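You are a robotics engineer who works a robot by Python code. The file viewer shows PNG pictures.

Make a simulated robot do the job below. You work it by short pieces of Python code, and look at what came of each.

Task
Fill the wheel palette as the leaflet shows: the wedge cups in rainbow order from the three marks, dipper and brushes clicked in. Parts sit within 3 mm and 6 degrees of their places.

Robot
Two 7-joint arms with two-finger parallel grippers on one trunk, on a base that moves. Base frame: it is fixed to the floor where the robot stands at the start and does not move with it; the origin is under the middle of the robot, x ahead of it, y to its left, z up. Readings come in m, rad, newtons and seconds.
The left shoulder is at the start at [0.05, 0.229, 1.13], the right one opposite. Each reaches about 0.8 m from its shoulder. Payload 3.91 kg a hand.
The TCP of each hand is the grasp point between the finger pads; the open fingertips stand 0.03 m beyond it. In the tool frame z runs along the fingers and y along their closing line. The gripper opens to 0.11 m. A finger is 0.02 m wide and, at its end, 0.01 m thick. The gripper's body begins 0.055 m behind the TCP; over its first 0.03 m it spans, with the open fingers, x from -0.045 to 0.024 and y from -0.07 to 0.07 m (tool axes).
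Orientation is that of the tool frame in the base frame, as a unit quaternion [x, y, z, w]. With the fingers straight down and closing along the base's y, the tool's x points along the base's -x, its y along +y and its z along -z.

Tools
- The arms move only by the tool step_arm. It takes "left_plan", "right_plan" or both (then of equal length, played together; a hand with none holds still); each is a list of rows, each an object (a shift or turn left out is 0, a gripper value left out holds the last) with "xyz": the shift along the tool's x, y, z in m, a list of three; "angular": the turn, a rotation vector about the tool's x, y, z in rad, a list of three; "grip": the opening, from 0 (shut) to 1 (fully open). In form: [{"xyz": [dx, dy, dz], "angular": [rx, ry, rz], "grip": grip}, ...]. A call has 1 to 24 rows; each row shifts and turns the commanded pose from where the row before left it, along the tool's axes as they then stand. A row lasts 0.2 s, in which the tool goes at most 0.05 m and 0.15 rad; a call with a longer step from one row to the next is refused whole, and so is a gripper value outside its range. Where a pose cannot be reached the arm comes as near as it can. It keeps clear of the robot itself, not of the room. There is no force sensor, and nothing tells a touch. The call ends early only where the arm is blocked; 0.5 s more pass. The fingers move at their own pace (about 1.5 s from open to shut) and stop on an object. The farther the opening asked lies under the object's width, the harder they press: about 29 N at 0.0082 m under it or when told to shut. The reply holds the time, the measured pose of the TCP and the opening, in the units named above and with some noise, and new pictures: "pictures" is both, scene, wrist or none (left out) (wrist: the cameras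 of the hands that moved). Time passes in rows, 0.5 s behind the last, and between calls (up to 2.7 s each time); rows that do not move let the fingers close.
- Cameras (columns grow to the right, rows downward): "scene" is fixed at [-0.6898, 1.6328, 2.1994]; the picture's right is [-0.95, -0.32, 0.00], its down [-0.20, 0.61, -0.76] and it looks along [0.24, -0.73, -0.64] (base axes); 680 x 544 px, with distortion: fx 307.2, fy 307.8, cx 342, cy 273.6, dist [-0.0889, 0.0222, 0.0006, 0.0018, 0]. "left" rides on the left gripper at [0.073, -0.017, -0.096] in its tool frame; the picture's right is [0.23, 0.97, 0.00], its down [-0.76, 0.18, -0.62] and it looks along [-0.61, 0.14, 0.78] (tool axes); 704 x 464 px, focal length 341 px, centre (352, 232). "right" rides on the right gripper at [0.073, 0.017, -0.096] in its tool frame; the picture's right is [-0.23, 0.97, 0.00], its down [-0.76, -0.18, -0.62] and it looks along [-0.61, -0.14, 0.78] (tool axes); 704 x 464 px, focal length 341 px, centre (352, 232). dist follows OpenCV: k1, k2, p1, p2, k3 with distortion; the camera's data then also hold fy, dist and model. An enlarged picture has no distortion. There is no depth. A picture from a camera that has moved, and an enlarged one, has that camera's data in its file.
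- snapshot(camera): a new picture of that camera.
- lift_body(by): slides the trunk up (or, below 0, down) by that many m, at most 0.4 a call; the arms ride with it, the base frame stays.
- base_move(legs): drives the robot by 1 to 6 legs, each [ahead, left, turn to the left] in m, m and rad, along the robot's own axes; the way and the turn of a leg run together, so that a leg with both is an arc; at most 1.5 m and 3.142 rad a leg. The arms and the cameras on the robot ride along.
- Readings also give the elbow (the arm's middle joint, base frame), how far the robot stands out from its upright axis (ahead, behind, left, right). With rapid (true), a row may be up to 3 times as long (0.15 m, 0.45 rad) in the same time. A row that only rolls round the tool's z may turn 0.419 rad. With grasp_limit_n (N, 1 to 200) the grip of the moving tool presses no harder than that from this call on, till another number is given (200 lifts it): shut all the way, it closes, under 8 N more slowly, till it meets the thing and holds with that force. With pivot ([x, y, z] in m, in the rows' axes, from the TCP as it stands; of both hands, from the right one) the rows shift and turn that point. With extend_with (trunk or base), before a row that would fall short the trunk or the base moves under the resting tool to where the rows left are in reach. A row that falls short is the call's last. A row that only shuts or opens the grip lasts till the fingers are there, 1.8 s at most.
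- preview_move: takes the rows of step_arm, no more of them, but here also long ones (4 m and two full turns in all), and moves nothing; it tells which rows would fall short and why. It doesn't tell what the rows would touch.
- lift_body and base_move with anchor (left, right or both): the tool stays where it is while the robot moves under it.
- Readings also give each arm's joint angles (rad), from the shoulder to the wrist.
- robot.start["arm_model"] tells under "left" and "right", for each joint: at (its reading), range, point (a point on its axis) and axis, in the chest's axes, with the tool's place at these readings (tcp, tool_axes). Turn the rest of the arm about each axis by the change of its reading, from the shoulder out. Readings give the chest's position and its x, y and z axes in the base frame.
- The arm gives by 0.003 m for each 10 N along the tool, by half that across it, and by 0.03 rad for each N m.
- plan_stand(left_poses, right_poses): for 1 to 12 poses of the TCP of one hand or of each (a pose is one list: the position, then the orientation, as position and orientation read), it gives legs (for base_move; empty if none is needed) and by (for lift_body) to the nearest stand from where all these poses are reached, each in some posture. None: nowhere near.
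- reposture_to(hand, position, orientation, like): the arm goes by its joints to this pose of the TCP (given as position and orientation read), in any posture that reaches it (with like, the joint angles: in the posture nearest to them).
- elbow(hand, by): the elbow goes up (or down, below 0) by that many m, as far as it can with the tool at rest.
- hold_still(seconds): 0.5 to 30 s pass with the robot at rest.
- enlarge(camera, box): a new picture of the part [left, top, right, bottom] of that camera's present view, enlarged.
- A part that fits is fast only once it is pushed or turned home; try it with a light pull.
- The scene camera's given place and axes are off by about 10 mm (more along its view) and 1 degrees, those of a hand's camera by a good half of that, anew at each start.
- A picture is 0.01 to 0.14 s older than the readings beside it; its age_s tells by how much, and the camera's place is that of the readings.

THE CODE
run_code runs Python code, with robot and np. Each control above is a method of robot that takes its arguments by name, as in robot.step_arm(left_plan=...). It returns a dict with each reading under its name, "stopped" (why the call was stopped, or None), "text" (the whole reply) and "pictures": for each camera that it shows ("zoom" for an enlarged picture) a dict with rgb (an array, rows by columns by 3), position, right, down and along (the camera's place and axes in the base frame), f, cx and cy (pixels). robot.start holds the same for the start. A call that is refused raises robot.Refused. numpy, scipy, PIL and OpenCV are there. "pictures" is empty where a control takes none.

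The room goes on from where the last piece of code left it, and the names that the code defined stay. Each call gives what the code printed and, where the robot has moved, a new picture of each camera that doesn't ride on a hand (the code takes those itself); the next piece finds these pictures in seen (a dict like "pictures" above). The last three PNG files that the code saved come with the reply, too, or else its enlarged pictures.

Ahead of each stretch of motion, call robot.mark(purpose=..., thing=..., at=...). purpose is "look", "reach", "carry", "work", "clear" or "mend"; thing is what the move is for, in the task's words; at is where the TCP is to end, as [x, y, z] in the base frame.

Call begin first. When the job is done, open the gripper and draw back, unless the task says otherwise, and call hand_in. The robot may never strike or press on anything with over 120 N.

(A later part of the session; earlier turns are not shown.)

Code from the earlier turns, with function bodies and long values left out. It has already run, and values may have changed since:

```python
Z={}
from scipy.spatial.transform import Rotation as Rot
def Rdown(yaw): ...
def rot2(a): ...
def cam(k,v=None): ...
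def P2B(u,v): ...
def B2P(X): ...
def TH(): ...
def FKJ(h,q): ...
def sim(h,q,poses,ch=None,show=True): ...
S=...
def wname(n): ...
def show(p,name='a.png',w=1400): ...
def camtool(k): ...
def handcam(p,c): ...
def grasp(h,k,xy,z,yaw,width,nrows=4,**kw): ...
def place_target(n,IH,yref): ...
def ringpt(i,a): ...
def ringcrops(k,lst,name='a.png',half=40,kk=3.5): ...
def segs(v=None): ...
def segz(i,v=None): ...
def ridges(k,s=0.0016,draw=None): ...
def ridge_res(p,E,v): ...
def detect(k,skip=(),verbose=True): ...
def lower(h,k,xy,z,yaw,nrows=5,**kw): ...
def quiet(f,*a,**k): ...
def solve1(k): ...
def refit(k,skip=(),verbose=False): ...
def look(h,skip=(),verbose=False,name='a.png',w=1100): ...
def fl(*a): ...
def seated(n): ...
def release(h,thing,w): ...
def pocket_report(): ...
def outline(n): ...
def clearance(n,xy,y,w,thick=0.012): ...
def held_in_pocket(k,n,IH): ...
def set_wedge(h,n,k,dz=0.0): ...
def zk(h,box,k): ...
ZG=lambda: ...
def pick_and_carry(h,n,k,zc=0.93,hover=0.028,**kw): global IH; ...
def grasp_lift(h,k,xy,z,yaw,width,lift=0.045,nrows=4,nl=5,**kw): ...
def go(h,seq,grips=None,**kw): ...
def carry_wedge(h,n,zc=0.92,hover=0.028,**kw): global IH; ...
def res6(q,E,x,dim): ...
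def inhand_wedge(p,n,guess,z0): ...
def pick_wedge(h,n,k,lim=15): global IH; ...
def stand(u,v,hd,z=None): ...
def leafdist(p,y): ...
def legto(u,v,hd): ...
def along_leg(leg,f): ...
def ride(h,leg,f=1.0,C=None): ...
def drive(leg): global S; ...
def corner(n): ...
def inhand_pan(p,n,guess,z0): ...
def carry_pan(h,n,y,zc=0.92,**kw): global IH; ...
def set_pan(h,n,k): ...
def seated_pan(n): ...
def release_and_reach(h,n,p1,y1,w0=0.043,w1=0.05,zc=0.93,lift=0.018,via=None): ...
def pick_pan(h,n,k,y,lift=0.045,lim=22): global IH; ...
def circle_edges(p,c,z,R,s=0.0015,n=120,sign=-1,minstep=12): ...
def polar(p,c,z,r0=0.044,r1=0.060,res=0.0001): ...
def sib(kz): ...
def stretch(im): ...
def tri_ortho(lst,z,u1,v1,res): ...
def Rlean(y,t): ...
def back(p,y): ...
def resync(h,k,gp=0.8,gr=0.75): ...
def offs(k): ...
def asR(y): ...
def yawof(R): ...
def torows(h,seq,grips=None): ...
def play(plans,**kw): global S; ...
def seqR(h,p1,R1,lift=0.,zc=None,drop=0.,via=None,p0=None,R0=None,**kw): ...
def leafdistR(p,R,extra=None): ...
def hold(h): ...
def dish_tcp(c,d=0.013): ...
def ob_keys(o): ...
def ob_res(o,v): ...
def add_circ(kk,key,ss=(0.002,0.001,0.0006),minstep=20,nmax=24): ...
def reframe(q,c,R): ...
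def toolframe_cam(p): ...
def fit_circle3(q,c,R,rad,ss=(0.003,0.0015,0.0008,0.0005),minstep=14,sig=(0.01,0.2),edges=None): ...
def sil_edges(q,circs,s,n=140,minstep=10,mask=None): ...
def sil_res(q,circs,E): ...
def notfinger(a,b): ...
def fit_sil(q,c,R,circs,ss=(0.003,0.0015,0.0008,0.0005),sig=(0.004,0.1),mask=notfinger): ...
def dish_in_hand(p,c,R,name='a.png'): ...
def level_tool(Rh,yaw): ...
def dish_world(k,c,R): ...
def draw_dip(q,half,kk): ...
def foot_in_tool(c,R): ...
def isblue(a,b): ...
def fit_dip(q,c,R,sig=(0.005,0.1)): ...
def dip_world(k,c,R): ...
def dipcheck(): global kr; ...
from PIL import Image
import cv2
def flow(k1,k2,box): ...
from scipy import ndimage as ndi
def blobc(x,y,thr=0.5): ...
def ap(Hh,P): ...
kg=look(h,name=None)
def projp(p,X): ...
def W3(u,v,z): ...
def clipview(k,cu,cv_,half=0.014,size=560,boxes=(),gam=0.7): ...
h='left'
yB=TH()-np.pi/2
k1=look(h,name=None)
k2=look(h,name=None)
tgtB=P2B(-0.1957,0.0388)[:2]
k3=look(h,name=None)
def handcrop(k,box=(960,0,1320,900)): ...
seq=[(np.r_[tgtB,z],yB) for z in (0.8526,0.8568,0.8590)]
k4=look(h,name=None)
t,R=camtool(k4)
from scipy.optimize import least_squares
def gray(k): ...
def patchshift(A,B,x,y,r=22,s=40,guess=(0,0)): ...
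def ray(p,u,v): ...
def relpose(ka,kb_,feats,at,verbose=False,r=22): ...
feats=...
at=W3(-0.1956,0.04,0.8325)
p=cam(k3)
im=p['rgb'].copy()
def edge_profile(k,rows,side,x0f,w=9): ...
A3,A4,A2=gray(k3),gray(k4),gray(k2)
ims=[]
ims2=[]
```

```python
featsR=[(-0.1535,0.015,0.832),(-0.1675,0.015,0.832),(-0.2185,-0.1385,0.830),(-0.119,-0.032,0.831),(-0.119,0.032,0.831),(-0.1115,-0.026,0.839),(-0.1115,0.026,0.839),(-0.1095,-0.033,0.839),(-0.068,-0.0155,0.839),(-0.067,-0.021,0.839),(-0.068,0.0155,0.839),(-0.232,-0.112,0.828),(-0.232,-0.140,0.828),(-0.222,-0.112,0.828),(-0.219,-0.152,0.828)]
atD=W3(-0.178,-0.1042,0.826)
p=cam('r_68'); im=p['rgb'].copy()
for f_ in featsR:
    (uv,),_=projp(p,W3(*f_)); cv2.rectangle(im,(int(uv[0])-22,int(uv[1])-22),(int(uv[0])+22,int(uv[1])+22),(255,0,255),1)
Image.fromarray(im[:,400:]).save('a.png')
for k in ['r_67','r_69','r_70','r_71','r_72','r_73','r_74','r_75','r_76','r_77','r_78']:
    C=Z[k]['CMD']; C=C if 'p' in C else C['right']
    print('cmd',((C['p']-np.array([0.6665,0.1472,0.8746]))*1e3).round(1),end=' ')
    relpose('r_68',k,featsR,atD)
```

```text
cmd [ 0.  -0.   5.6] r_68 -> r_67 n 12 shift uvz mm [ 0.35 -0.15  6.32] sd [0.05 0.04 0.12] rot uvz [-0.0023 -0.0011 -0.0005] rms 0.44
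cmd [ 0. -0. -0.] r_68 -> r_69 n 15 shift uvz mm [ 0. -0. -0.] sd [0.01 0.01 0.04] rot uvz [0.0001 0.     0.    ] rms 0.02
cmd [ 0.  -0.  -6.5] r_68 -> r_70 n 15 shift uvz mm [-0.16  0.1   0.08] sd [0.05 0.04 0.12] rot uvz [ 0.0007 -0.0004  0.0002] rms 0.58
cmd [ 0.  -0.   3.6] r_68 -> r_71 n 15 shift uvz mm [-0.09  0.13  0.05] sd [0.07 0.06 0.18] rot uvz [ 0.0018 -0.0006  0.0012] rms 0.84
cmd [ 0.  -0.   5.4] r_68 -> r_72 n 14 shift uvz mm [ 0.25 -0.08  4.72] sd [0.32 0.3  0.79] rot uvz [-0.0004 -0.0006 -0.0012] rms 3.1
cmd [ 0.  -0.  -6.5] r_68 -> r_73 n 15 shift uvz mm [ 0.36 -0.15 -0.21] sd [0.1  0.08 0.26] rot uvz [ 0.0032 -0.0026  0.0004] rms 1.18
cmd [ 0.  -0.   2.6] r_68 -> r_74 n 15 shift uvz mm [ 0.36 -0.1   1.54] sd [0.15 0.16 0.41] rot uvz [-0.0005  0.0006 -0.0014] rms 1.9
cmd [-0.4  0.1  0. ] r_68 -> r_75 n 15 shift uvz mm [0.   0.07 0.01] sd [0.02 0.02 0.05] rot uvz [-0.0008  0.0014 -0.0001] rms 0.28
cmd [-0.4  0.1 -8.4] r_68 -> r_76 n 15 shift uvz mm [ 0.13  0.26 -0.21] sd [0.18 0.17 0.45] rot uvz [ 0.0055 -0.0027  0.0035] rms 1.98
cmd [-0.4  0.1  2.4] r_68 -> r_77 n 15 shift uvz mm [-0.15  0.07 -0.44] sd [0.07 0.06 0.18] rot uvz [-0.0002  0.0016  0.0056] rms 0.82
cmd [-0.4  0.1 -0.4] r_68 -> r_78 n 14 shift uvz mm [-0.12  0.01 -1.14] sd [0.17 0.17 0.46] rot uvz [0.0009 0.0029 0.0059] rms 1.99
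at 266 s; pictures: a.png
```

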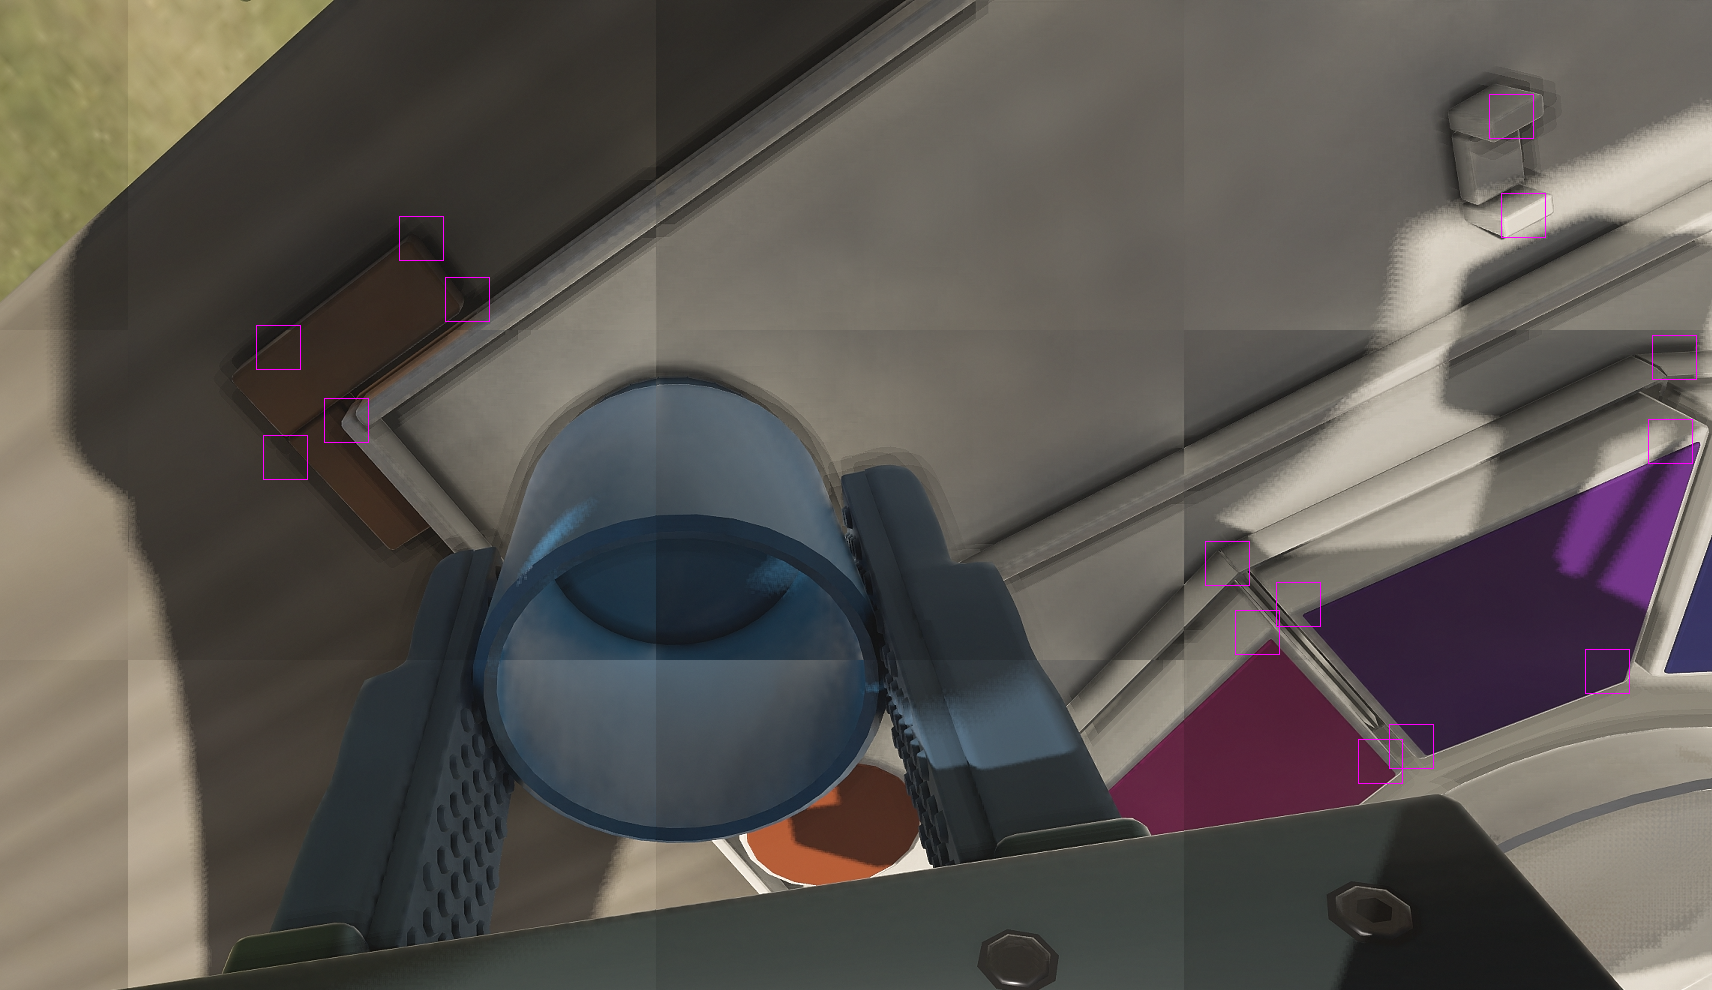

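```python
h='left'
tgtB=P2B(-0.1956,0.0384)[:2]
robot.mark(purpose='mend',thing='black brush',at=fl(tgtB[0],tgtB[1],0.8574))
seq=[(np.r_[tgtB,z],yB) for z in (0.8635,0.8695,0.8725,0.8715,0.8675,0.8625,0.8588,0.8566)]
play({h:(seq,)})
k5=look(h,name=None)
t,R=camtool(k5)
print(S['left_grip_width'], B2P(t),t[2], (R*Rdown(yB).inv()).as_rotvec())
relpose(k3,k5,feats,at)
def two(ks):
    ims=[];ims2=[]
    for k in ks:
        a=Z[k]['rgb'][670:870,980:1120]; a=cv2.resize(a,None,fx=3,fy=3,interpolation=cv2.INTER_CUBIC); ims.append((255*np.clip(a/170.,0,1)**0.6).astype(np.uint8))
        a=Z[k]['rgb'][340:600,1000:1210]; a=cv2.resize(a,None,fx=2,fy=2,interpolation=cv2.INTER_CUBIC); ims2.append((255*np.clip(a/150.,0,1)**0.6).astype(np.uint8))
    Image.fromarray(np.vstack([np.hstack(ims2),np.hstack(ims)])).save('a.png')
two((kg,k3,k5))
```

```text
left pal-frame [-0.1937  0.0383] z 0.8582 psi -90.0 err mm [1.8 0.6 1.6] rot [ 0.003 -0.007  0.006] w 0.0109 q [1.121, 0.634, -1.496, 2.375, 1.169, -1.693, 0.309] elb [0.5462, 0.5667, 1.0178] chest z 1.1316
l_85 bv(8) 0.4 1.6 0.1d; violet(6) 0.6 1.9 0.1d; ochre(43) 0.6 1.2
ridges 5
rms 0.9 bad [('l_45', 'ridge', 2.6), ('l_60', 'ridge', 2.8), ('l_61', 'ridge', 2.9)]
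noise [-0.0016  0.0008 -0.0006 -0.0011  0.0027 -0.0011] tool-cmd mm [-0.2  0.9  1.1] rot [ 0.0001 -0.0049  0.0017]
0.0109 [-0.1955  0.0393] 0.8576532196141099 [ 0.0001 -0.0049  0.0017]
l_83 -> l_85 n 14 shift uvz mm [-0.04  0.02  0.09] sd [0.06 0.04 0.13] rot uvz [0.0034 0.0054 0.0016] rms 0.52
at 268 s; pictures: scene, a.png
```

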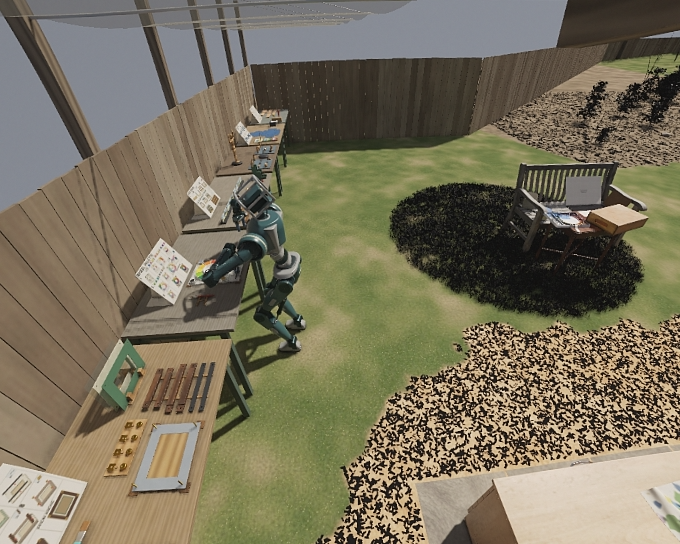

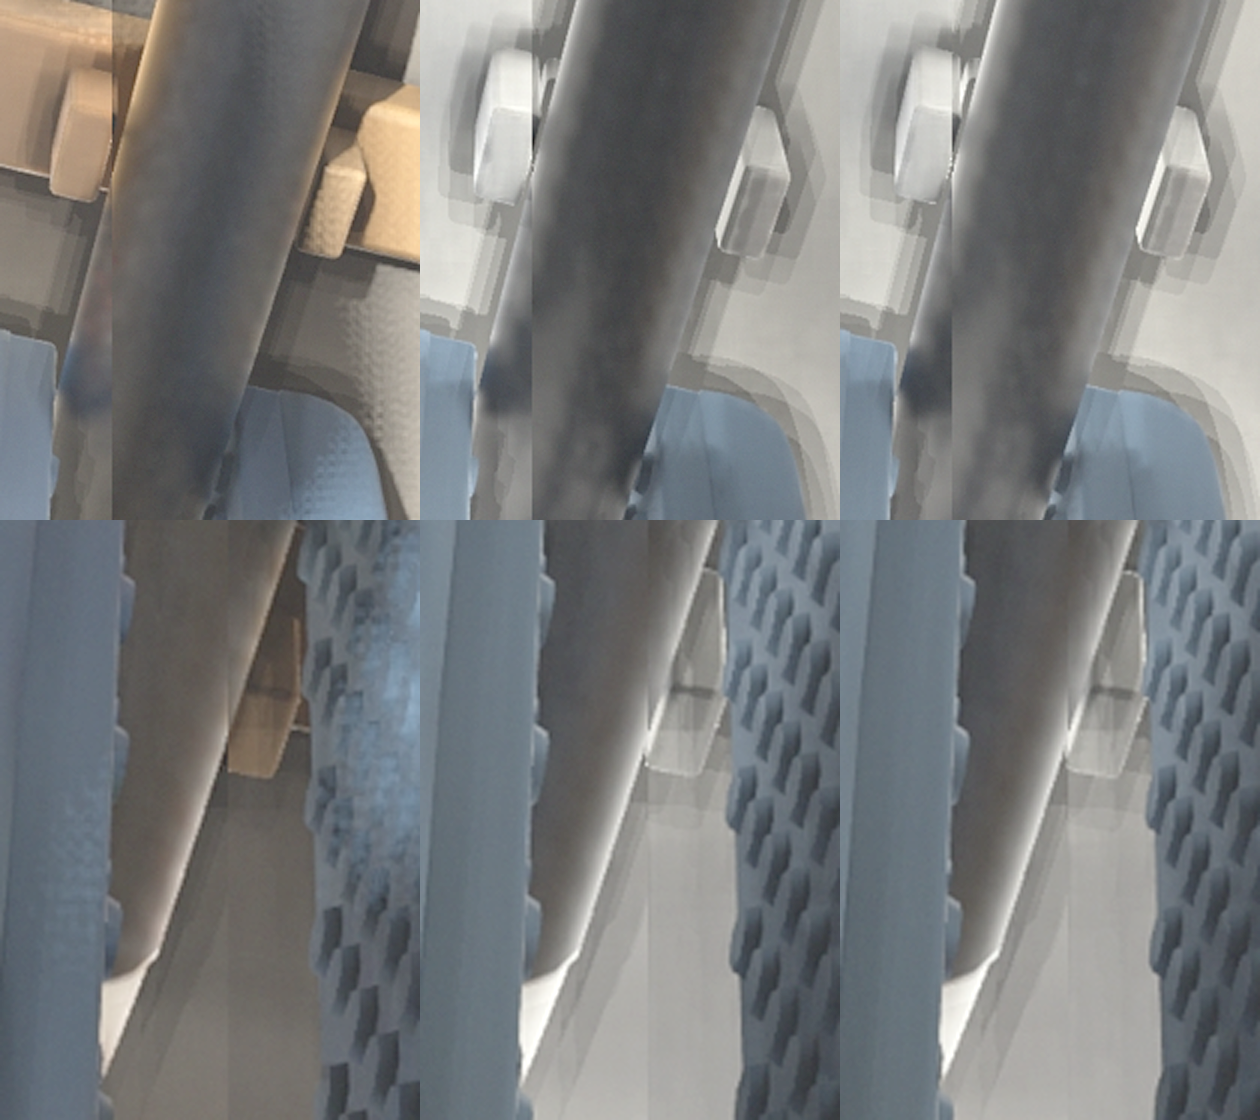

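```python
robot.mark(purpose='work',thing='black brush',at=fl(tgtB[0],tgtB[1],0.8606))
seq=[(np.r_[tgtB,z],yB) for z in (0.8566,0.8566,0.8566,0.8582,0.8603)]
play({h:(seq,)},grasp_limit_n=1)
k6=look(h,name=None)
t,R=camtool(k6)
print(S['left_grip_width'], B2P(t),t[2], (R*Rdown(yB).inv()).as_rotvec())
relpose(k5,k6,feats,at)
A5,A6=gray(k5),gray(k6)
for nm,(x,y,r) in {'ferrule':(1022,822,9),'postfar':(1066,740,14),'postR':(1163,445,22),'fingerL':(1000,510,20),'fingerR':(1150,545,20)}.items():
    m=patchshift(A5,A6,x,y,r=r,s=30); print(nm,None if m is None else (m[1].round(2),round(float(m[2]),2)))
two((k3,k5,k6))
```

```text
left pal-frame [-0.1945  0.038 ] z 0.8610 psi -90.0 err mm [1.2 0.1 0.7] rot [ 0.001 -0.003  0.001] w 0.0119 q [1.126, 0.632, -1.487, 2.374, 1.189, -1.696, 0.304] elb [0.5468, 0.5685, 1.0188] chest z 1.1316
l_86 bv(8) -1.1 0.4 0.0d; violet(6) -1.1 0.4 -0.0d; ochre(47) -1.3 0.4
ridges 5
rms 0.9 bad [('l_45', 'ridge', 2.6), ('l_60', 'ridge', 2.8), ('l_61', 'ridge', 2.9)]
noise [ 0.001   0.0009  0.0004 -0.0007  0.0022  0.0004] tool-cmd mm [ 0.3  1.1 -0.1] rot [0.001  0.0007 0.0015]
0.0119 [-0.1949  0.0393] 0.8602232773546067 [0.001  0.0007 0.0015]
l_85 -> l_86 n 14 shift uvz mm [0.47 0.05 2.58] sd [0.2  0.15 0.54] rot uvz [ 0.0015  0.0047 -0.0008] rms 1.55
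ferrule (array([-0.93, -7.57]), 0.97)
postfar (array([ -1.26, -10.99]), 0.73)
postR (array([16.88, -5.06]), 0.51)
fingerL (array([-3.  , -0.74]), 0.86)
fingerR (array([3.21, 0.67]), 0.81)
at 269 s; pictures: scene, a.png
```

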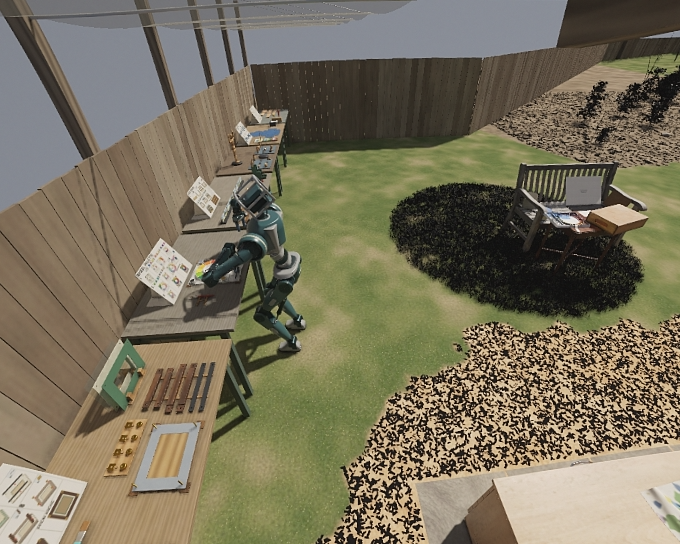

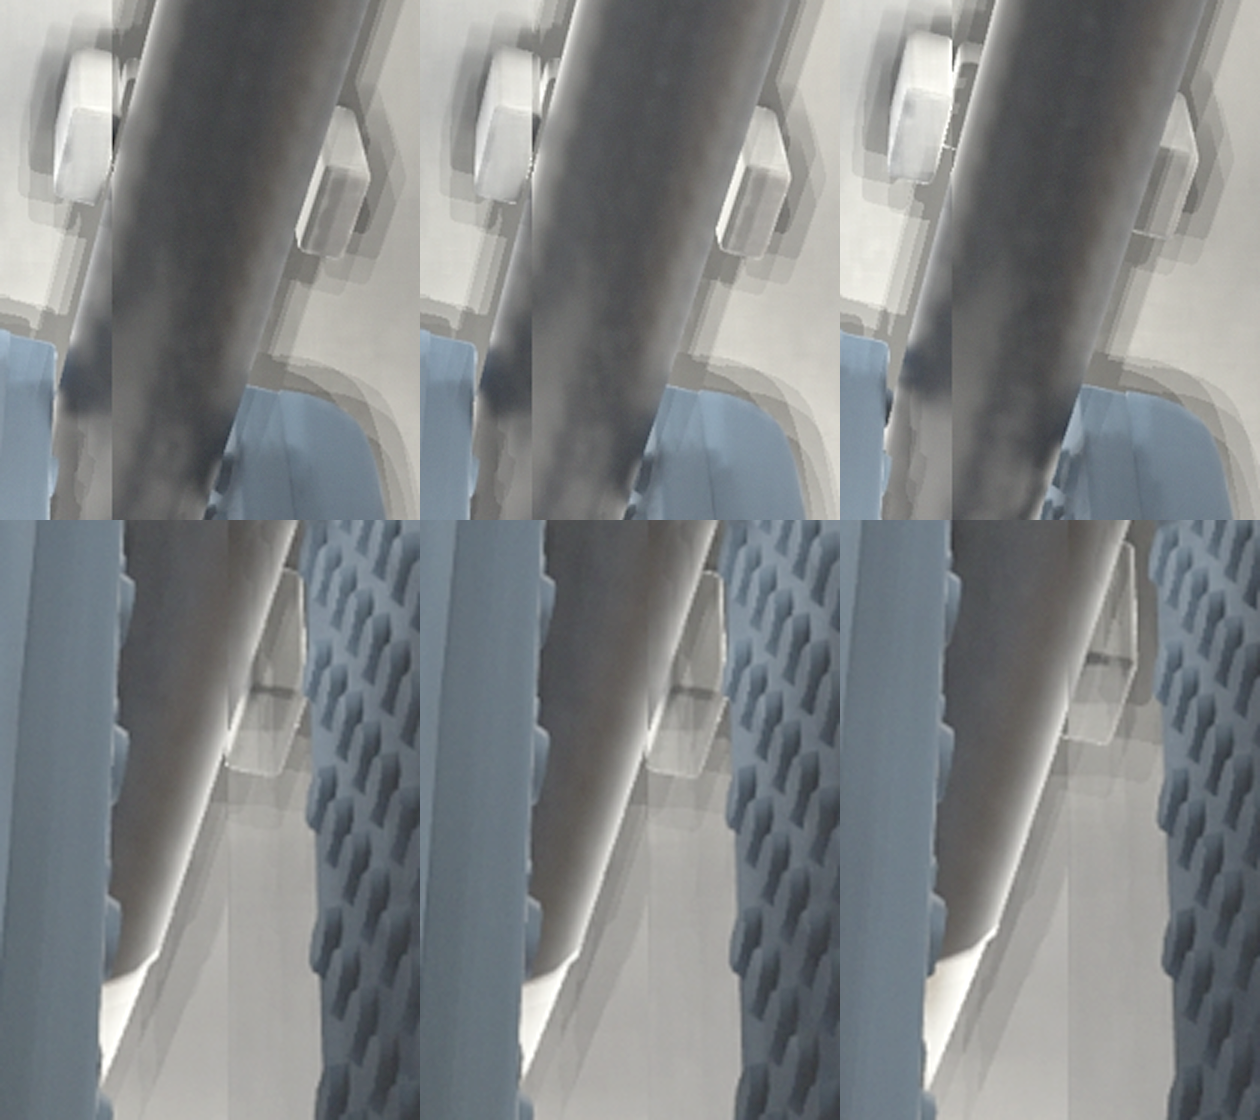

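```python
def grayl(k,s=0.8):
    return cv2.GaussianBlur(cv2.cvtColor(Z[k]['rgb'],cv2.COLOR_RGB2GRAY).astype(np.float32),(0,0),s)
ims=[]
for k in (k5,k6):
    a=Z[k]['rgb'][0:560,1000:1300]; a=cv2.resize(a,None,fx=2.5,fy=2.5,interpolation=cv2.INTER_CUBIC); ims.append((255*np.clip(a/130.,0,1)**0.7).astype(np.uint8))
Image.fromarray(np.hstack(ims)).save('a.png')
G5,G6,G3=grayl(k5),grayl(k6),grayl(k3)
def prof(G,y,x0,x1,slope,n=10):
    xs=np.arange(x0,x1,0.25); return xs,np.mean([ndi.map_coordinates(G,[np.full(len(xs),y+d),xs+slope*d],order=3) for d in range(-n,n+1)],0)
import matplotlib; matplotlib.use('Agg'); import matplotlib.pyplot as plt
fig,ax=plt.subplots(4,1,figsize=(16,12))
for a_,(y,x0,x1,sl) in zip(ax,[(30,1160,1290,-0.28),(150,1115,1255,-0.28),(270,1080,1225,-0.28),(500,1010,1160,-0.27)]):
    for G,l in ((G3,'k3'),(G5,'k5'),(G6,'k6')):
        a_.plot(*prof(G,y,x0,x1,sl,n=6),label=l)
    a_.grid(); a_.legend()
plt.tight_layout(); plt.savefig('b.png')
```

```text
Traceback (most recent call last):
  File "code144", line 10, in <module>
    import matplotlib; matplotlib.use('Agg'); import matplotlib.pyplot as plt
    ^^^^^^^^^^^^^^^^^
ModuleNotFoundError: No module named 'matplotlib'
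at 269 s; pictures: a.png
```

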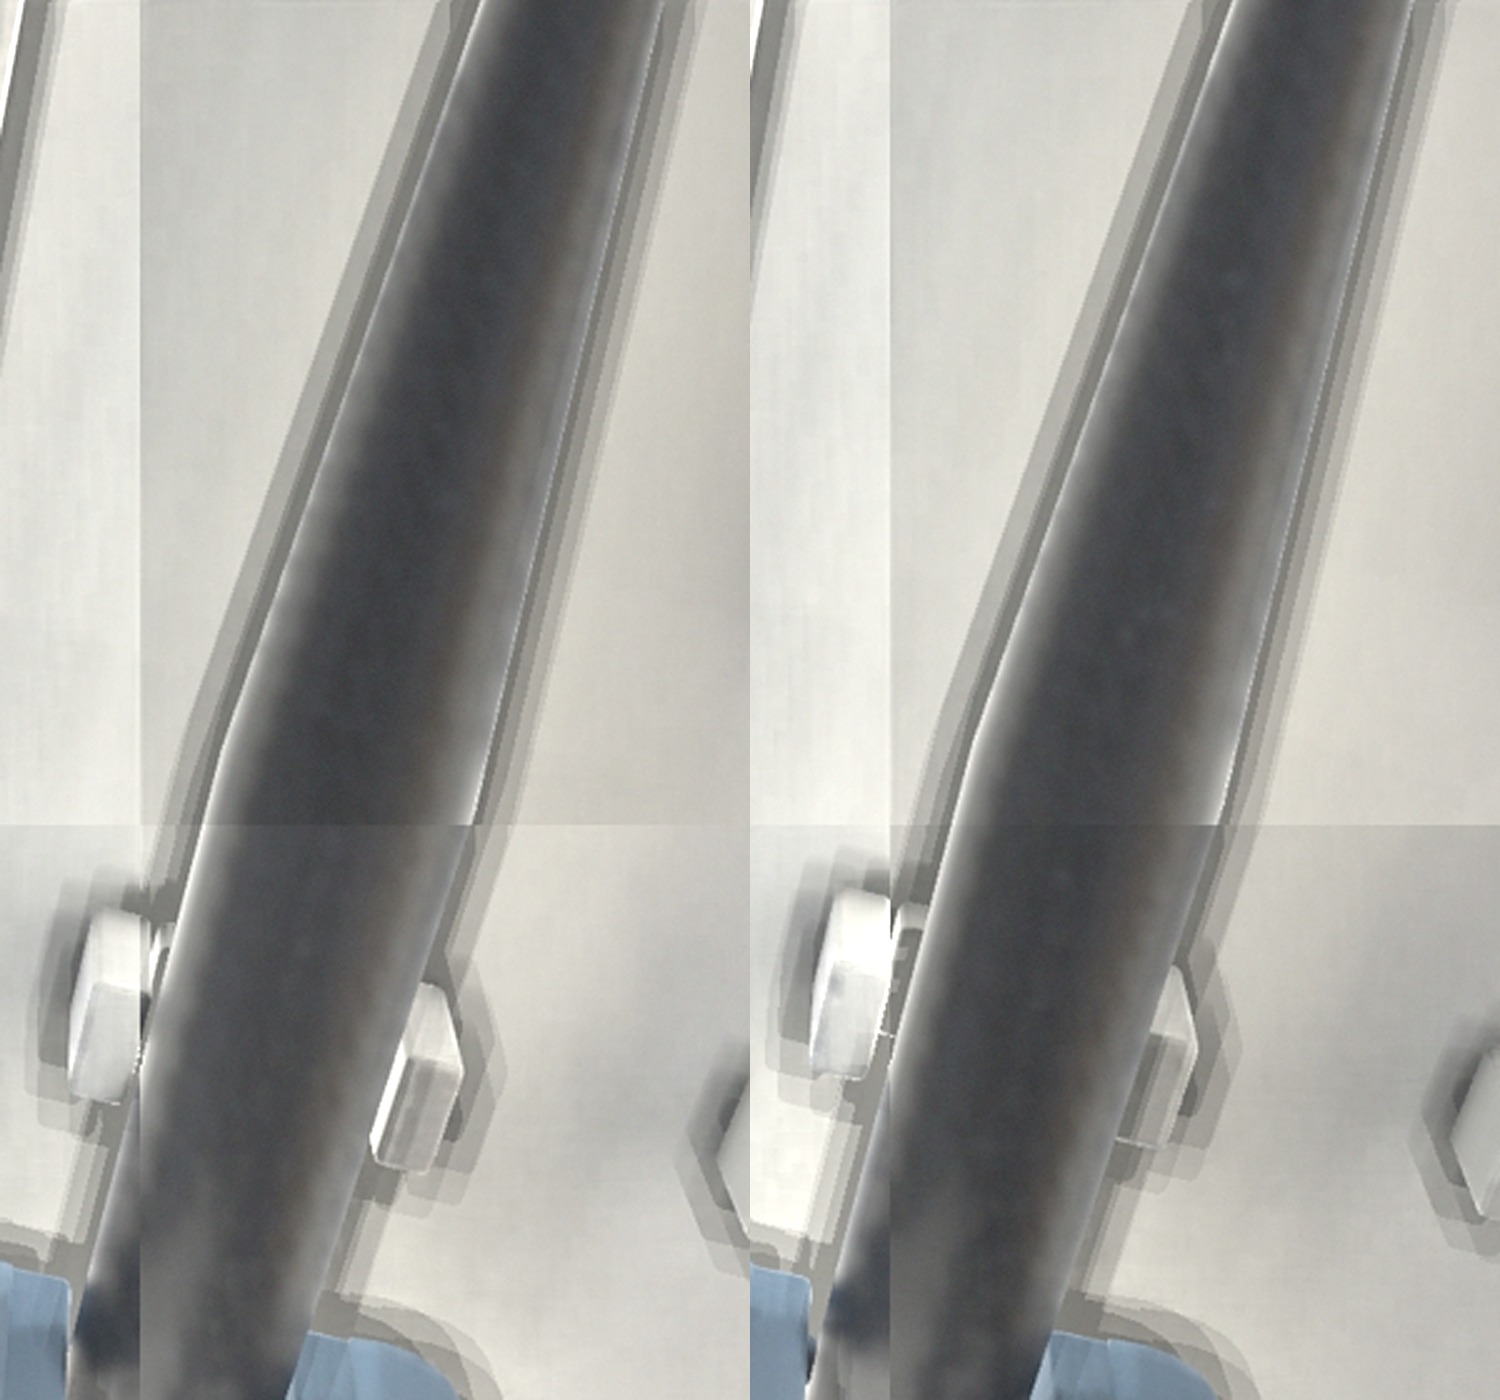

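```python
robot.mark(purpose='work',thing='black brush',at=fl(tgtB[0],tgtB[1],0.857))
play({h:([(np.r_[tgtB,z],yB) for z in (0.8580,0.8562)],)})
k7=look(h,name=None); relpose(k5,k7,feats,at)
A5,A7=gray(k5),gray(k7)
for nm,(x,y,r) in {'ferrule':(1022,822,9),'postfar':(1066,740,14),'postR':(1163,445,22)}.items():
    m=patchshift(A5,A7,x,y,r=r,s=30); print(nm,None if m is None else (m[1].round(2),round(float(m[2]),2)))
two((k3,k5,k7))
```

```text
left pal-frame [-0.1945  0.037 ] z 0.8582 psi -90.0 err mm [ 1.6 -0.8  2. ] rot [-0.001 -0.004  0.001] w 0.0119 q [1.121, 0.632, -1.494, 2.372, 1.175, -1.693, 0.304] elb [0.5456, 0.5664, 1.0202] chest z 1.1316
l_87 bv(8) 0.3 0.3 0.1d; violet(6) 0.3 0.2 0.1d; ochre(45) -0.1 0.4
ridges 5
rms 0.9 bad [('l_45', 'ridge', 2.6), ('l_60', 'ridge', 2.8), ('l_61', 'ridge', 2.9)]
noise [ 0.0002  0.0003  0.0002 -0.0014  0.0016 -0.0003] tool-cmd mm [0.2 0.9 2.1] rot [-0.0005 -0.0013  0.0009]
l_85 -> l_87 n 14 shift uvz mm [ 0.43 -0.2   0.4 ] sd [0.15 0.1  0.36] rot uvz [ 0.0011  0.0026 -0.001 ] rms 1.22
ferrule (array([-1.06, -1.83]), 0.97)
postfar (array([-1.23, -3.71]), 0.75)
postR (array([-3.37, -2.88]), 0.62)
at 270 s; pictures: scene, a.png
```

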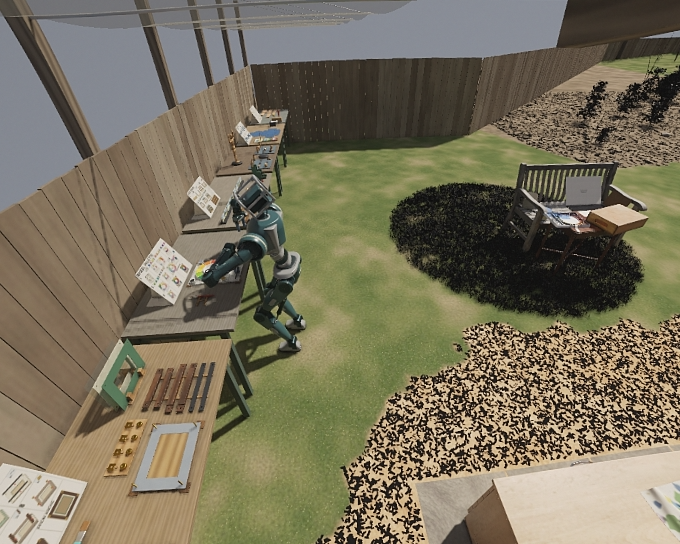

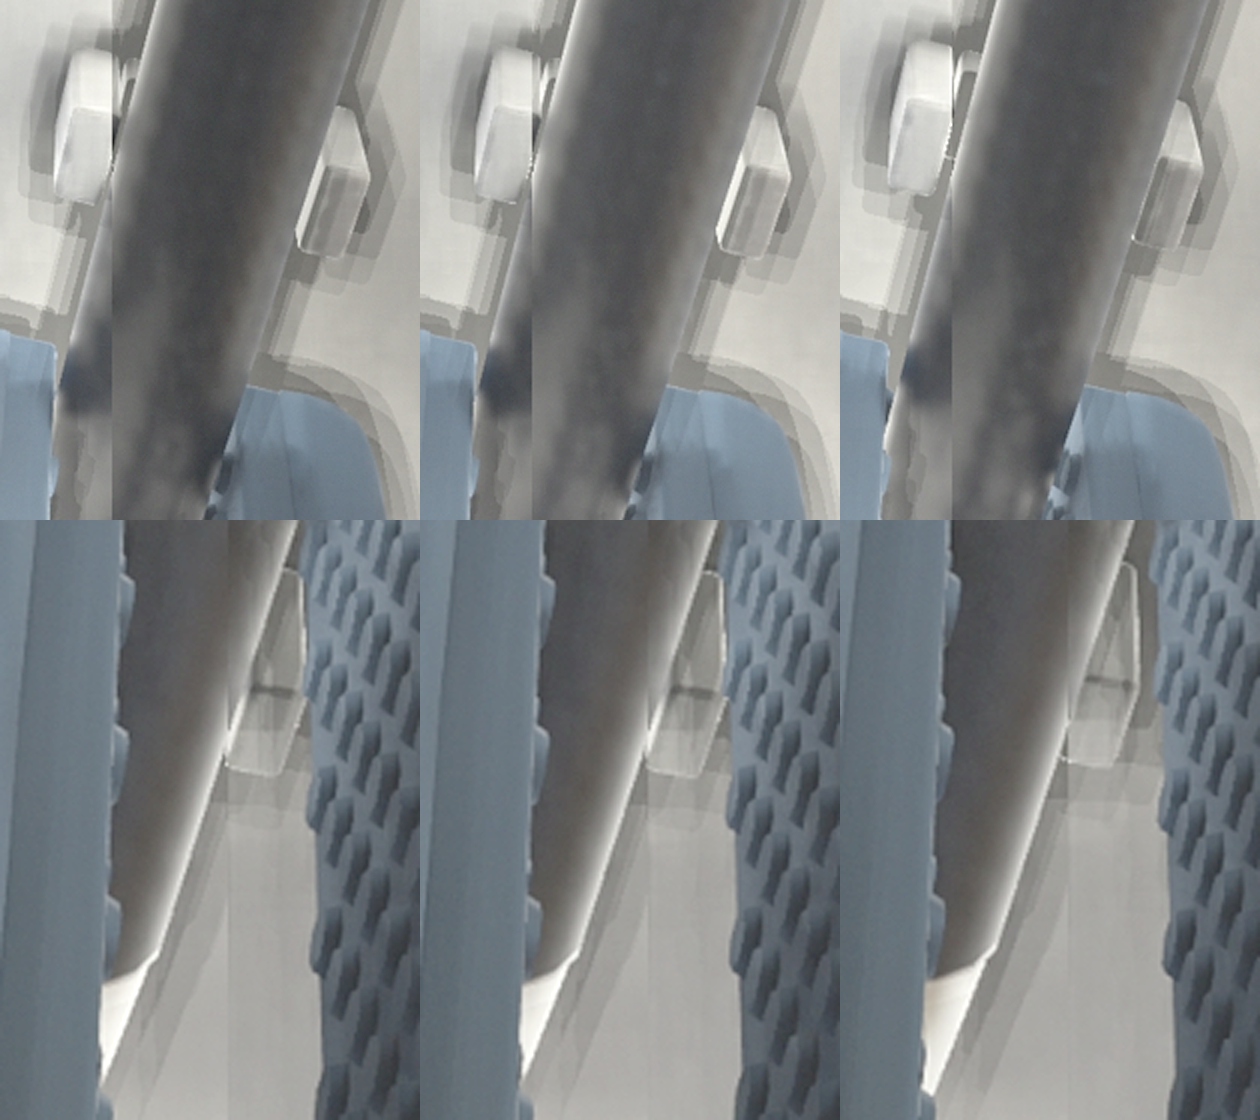

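```python
tgtB=P2B(-0.1959,0.0384)[:2]
robot.mark(purpose='work',thing='black brush',at=fl(tgtB[0],tgtB[1],0.857))
play({h:([(np.r_[tgtB,z],yB) for z in (0.8562,0.8562,0.8535,0.8505,0.8478,0.8478)],)},grasp_limit_n=200)
k8=look(h,name=None); relpose(k5,k8,feats,at)
def shifts(ka,kb_):
    A,B=gray(ka),gray(kb_)
    for nm,(x,y,r) in {'ferrule':(1022,822,9),'postfar':(1066,740,14),'postR':(1163,445,22),'postL':(1040,405,22)}.items():
        m=patchshift(A,B,x,y,r=r,s=20); print('  ',nm,None if m is None else (m[1].round(2),round(float(m[2]),2)))
shifts(k5,k8)
play({h:([(np.r_[tgtB,z],yB) for z in (0.8515,0.8542,0.8552)],)})
k9=look(h,name=None); relpose(k5,k9,feats,at); shifts(k5,k9)
two((k5,k7,k8,k9))
```

```text
left pal-frame [-0.1946  0.0369] z 0.8578 psi -90.0 err mm [ 1.8 -0.9 10. ] rot [ 0.003 -0.009  0.001] w 0.0108 q [1.119, 0.632, -1.496, 2.372, 1.164, -1.693, 0.305] elb [0.5427, 0.5669, 1.0179] chest z 1.1305
l_88 bv(8) 0.7 1.3 -0.1d; violet(6) 0.6 1.3 -0.1d; ochre(45) 0.4 1.5
ridges 4
rms 0.89 bad [('l_45', 'ridge', 2.6), ('l_60', 'ridge', 2.8), ('l_61', 'ridge', 2.9)]
noise [-0.0006  0.0008  0.0006 -0.0005  0.002   0.0014] tool-cmd mm [0.4 0.9 9.6] rot [ 0.0012 -0.0097 -0.0007]
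l_85 -> l_88 n 14 shift uvz mm [ 0.41 -0.33 -0.08] sd [0.02 0.02 0.05] rot uvz [-0.0001 -0.0036 -0.0019] rms 0.19
   ferrule (array([-0.3 , -1.15]), 0.98)
   postfar (array([-1.03, -1.84]), 0.86)
   postR (array([-2.49, -2.  ]), 0.69)
   postL (array([-0.91, -9.03]), 0.72)
left pal-frame [-0.1945  0.0367] z 0.8580 psi -90.0 err mm [ 2.  -1.   2.8] rot [ 0.    -0.007  0.001] w 0.0108 q [1.119, 0.632, -1.492, 2.372, 1.173, -1.695, 0.305] elb [0.5444, 0.5681, 1.0145] chest z 1.1321
l_89 bv(8) 1.1 -0.1 0.1d; violet(6) 1.1 -0.0 0.0d; ochre(43) 1.0 0.0
ridges 5
rms 0.89 bad [('l_45', 'ridge', 2.6), ('l_60', 'ridge', 2.8), ('l_61', 'ridge', 2.9)]
noise [-0.0007 -0.0003 -0.0004 -0.0012  0.0006  0.0001] tool-cmd mm [0.5 0.8 2.7] rot [-0.0004 -0.0036 -0.0004]
l_85 -> l_89 n 14 shift uvz mm [ 0.41 -0.47  0.06] sd [0.02 0.02 0.05] rot uvz [-0.0001  0.0006 -0.002 ] rms 0.19
   ferrule (array([-0.22, -1.16]), 0.99)
   postfar (array([-0.72, -2.8 ]), 0.87)
   postR (array([-2.21, -4.09]), 0.66)
   postL (array([-1.09, -8.43]), 0.75)
at 272 s; pictures: scene, a.png
```

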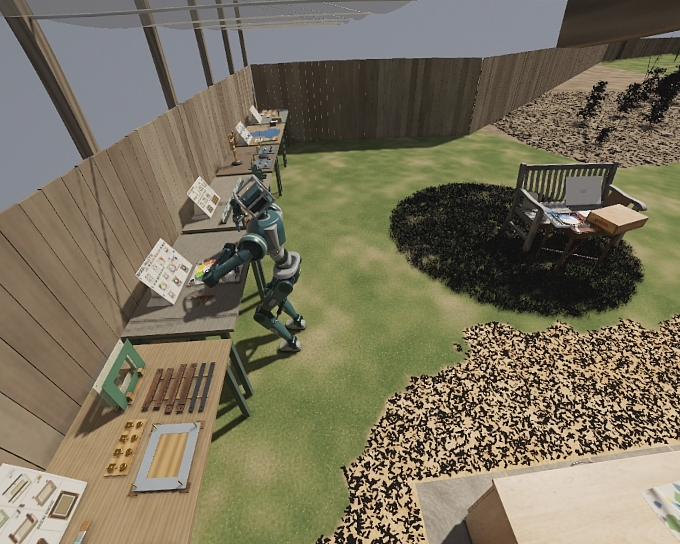

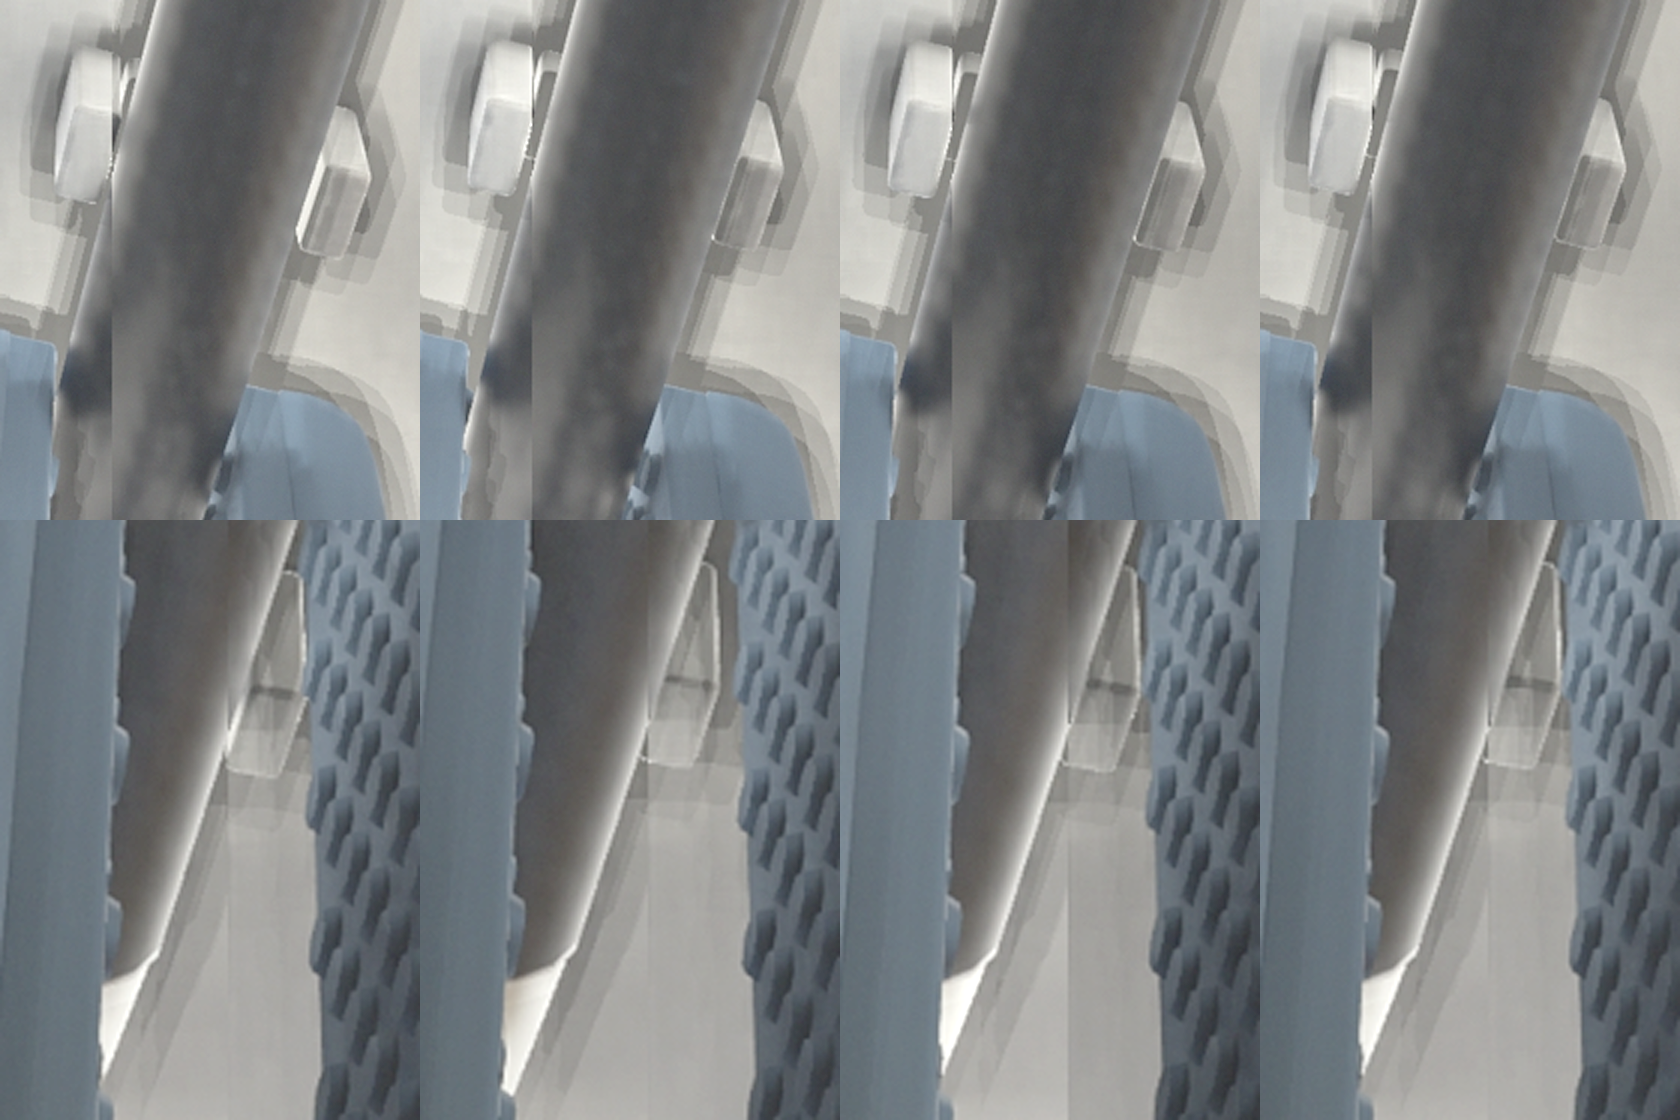

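```python
robot.mark(purpose='work',thing='black brush',at=fl(tgtB[0],tgtB[1],0.8596))
play({h:([(np.r_[tgtB,z],yB) for z in (0.8555,0.8560,0.8566,0.8582,0.8597)],)},grasp_limit_n=1)
k10=look(h,name=None); relpose(k9,k10,feats,at); shifts(k9,k10)
two((k5,k6,k9,k10))
```

```text
left pal-frame [-0.1946  0.0384] z 0.8586 psi -90.0 err mm [ 1.2  0.5 -1.1] rot [ 0.001 -0.006  0.003] w 0.0116 q [1.122, 0.632, -1.489, 2.375, 1.18, -1.696, 0.307] elb [0.5432, 0.5702, 1.0175] chest z 1.1323
l_90 bv(8) 1.3 0.1 0.0d; violet(6) 1.4 0.2 0.0d; ochre(45) 1.3 -0.0
ridges 4
rms 0.89 bad [('l_45', 'ridge', 2.6), ('l_60', 'ridge', 2.8), ('l_61', 'ridge', 2.9)]
noise [-0.001  -0.0003 -0.0009 -0.0018  0.0017  0.0004] tool-cmd mm [ 0.4  0.9 -0.3] rot [-0.0017 -0.0039  0.001 ]
l_89 -> l_90 n 14 shift uvz mm [-0.26  0.1   1.71] sd [0.09 0.07 0.22] rot uvz [-0.0007  0.0011  0.0015] rms 0.75
   ferrule (array([-0.1 ,  1.53]), 0.96)
   postfar (array([ 2.14, -6.67]), 0.75)
   postR (array([ 0.78, -4.69]), 0.86)
   postL (array([ 1.82, -4.22]), 0.93)
at 273 s; pictures: scene, a.png
```

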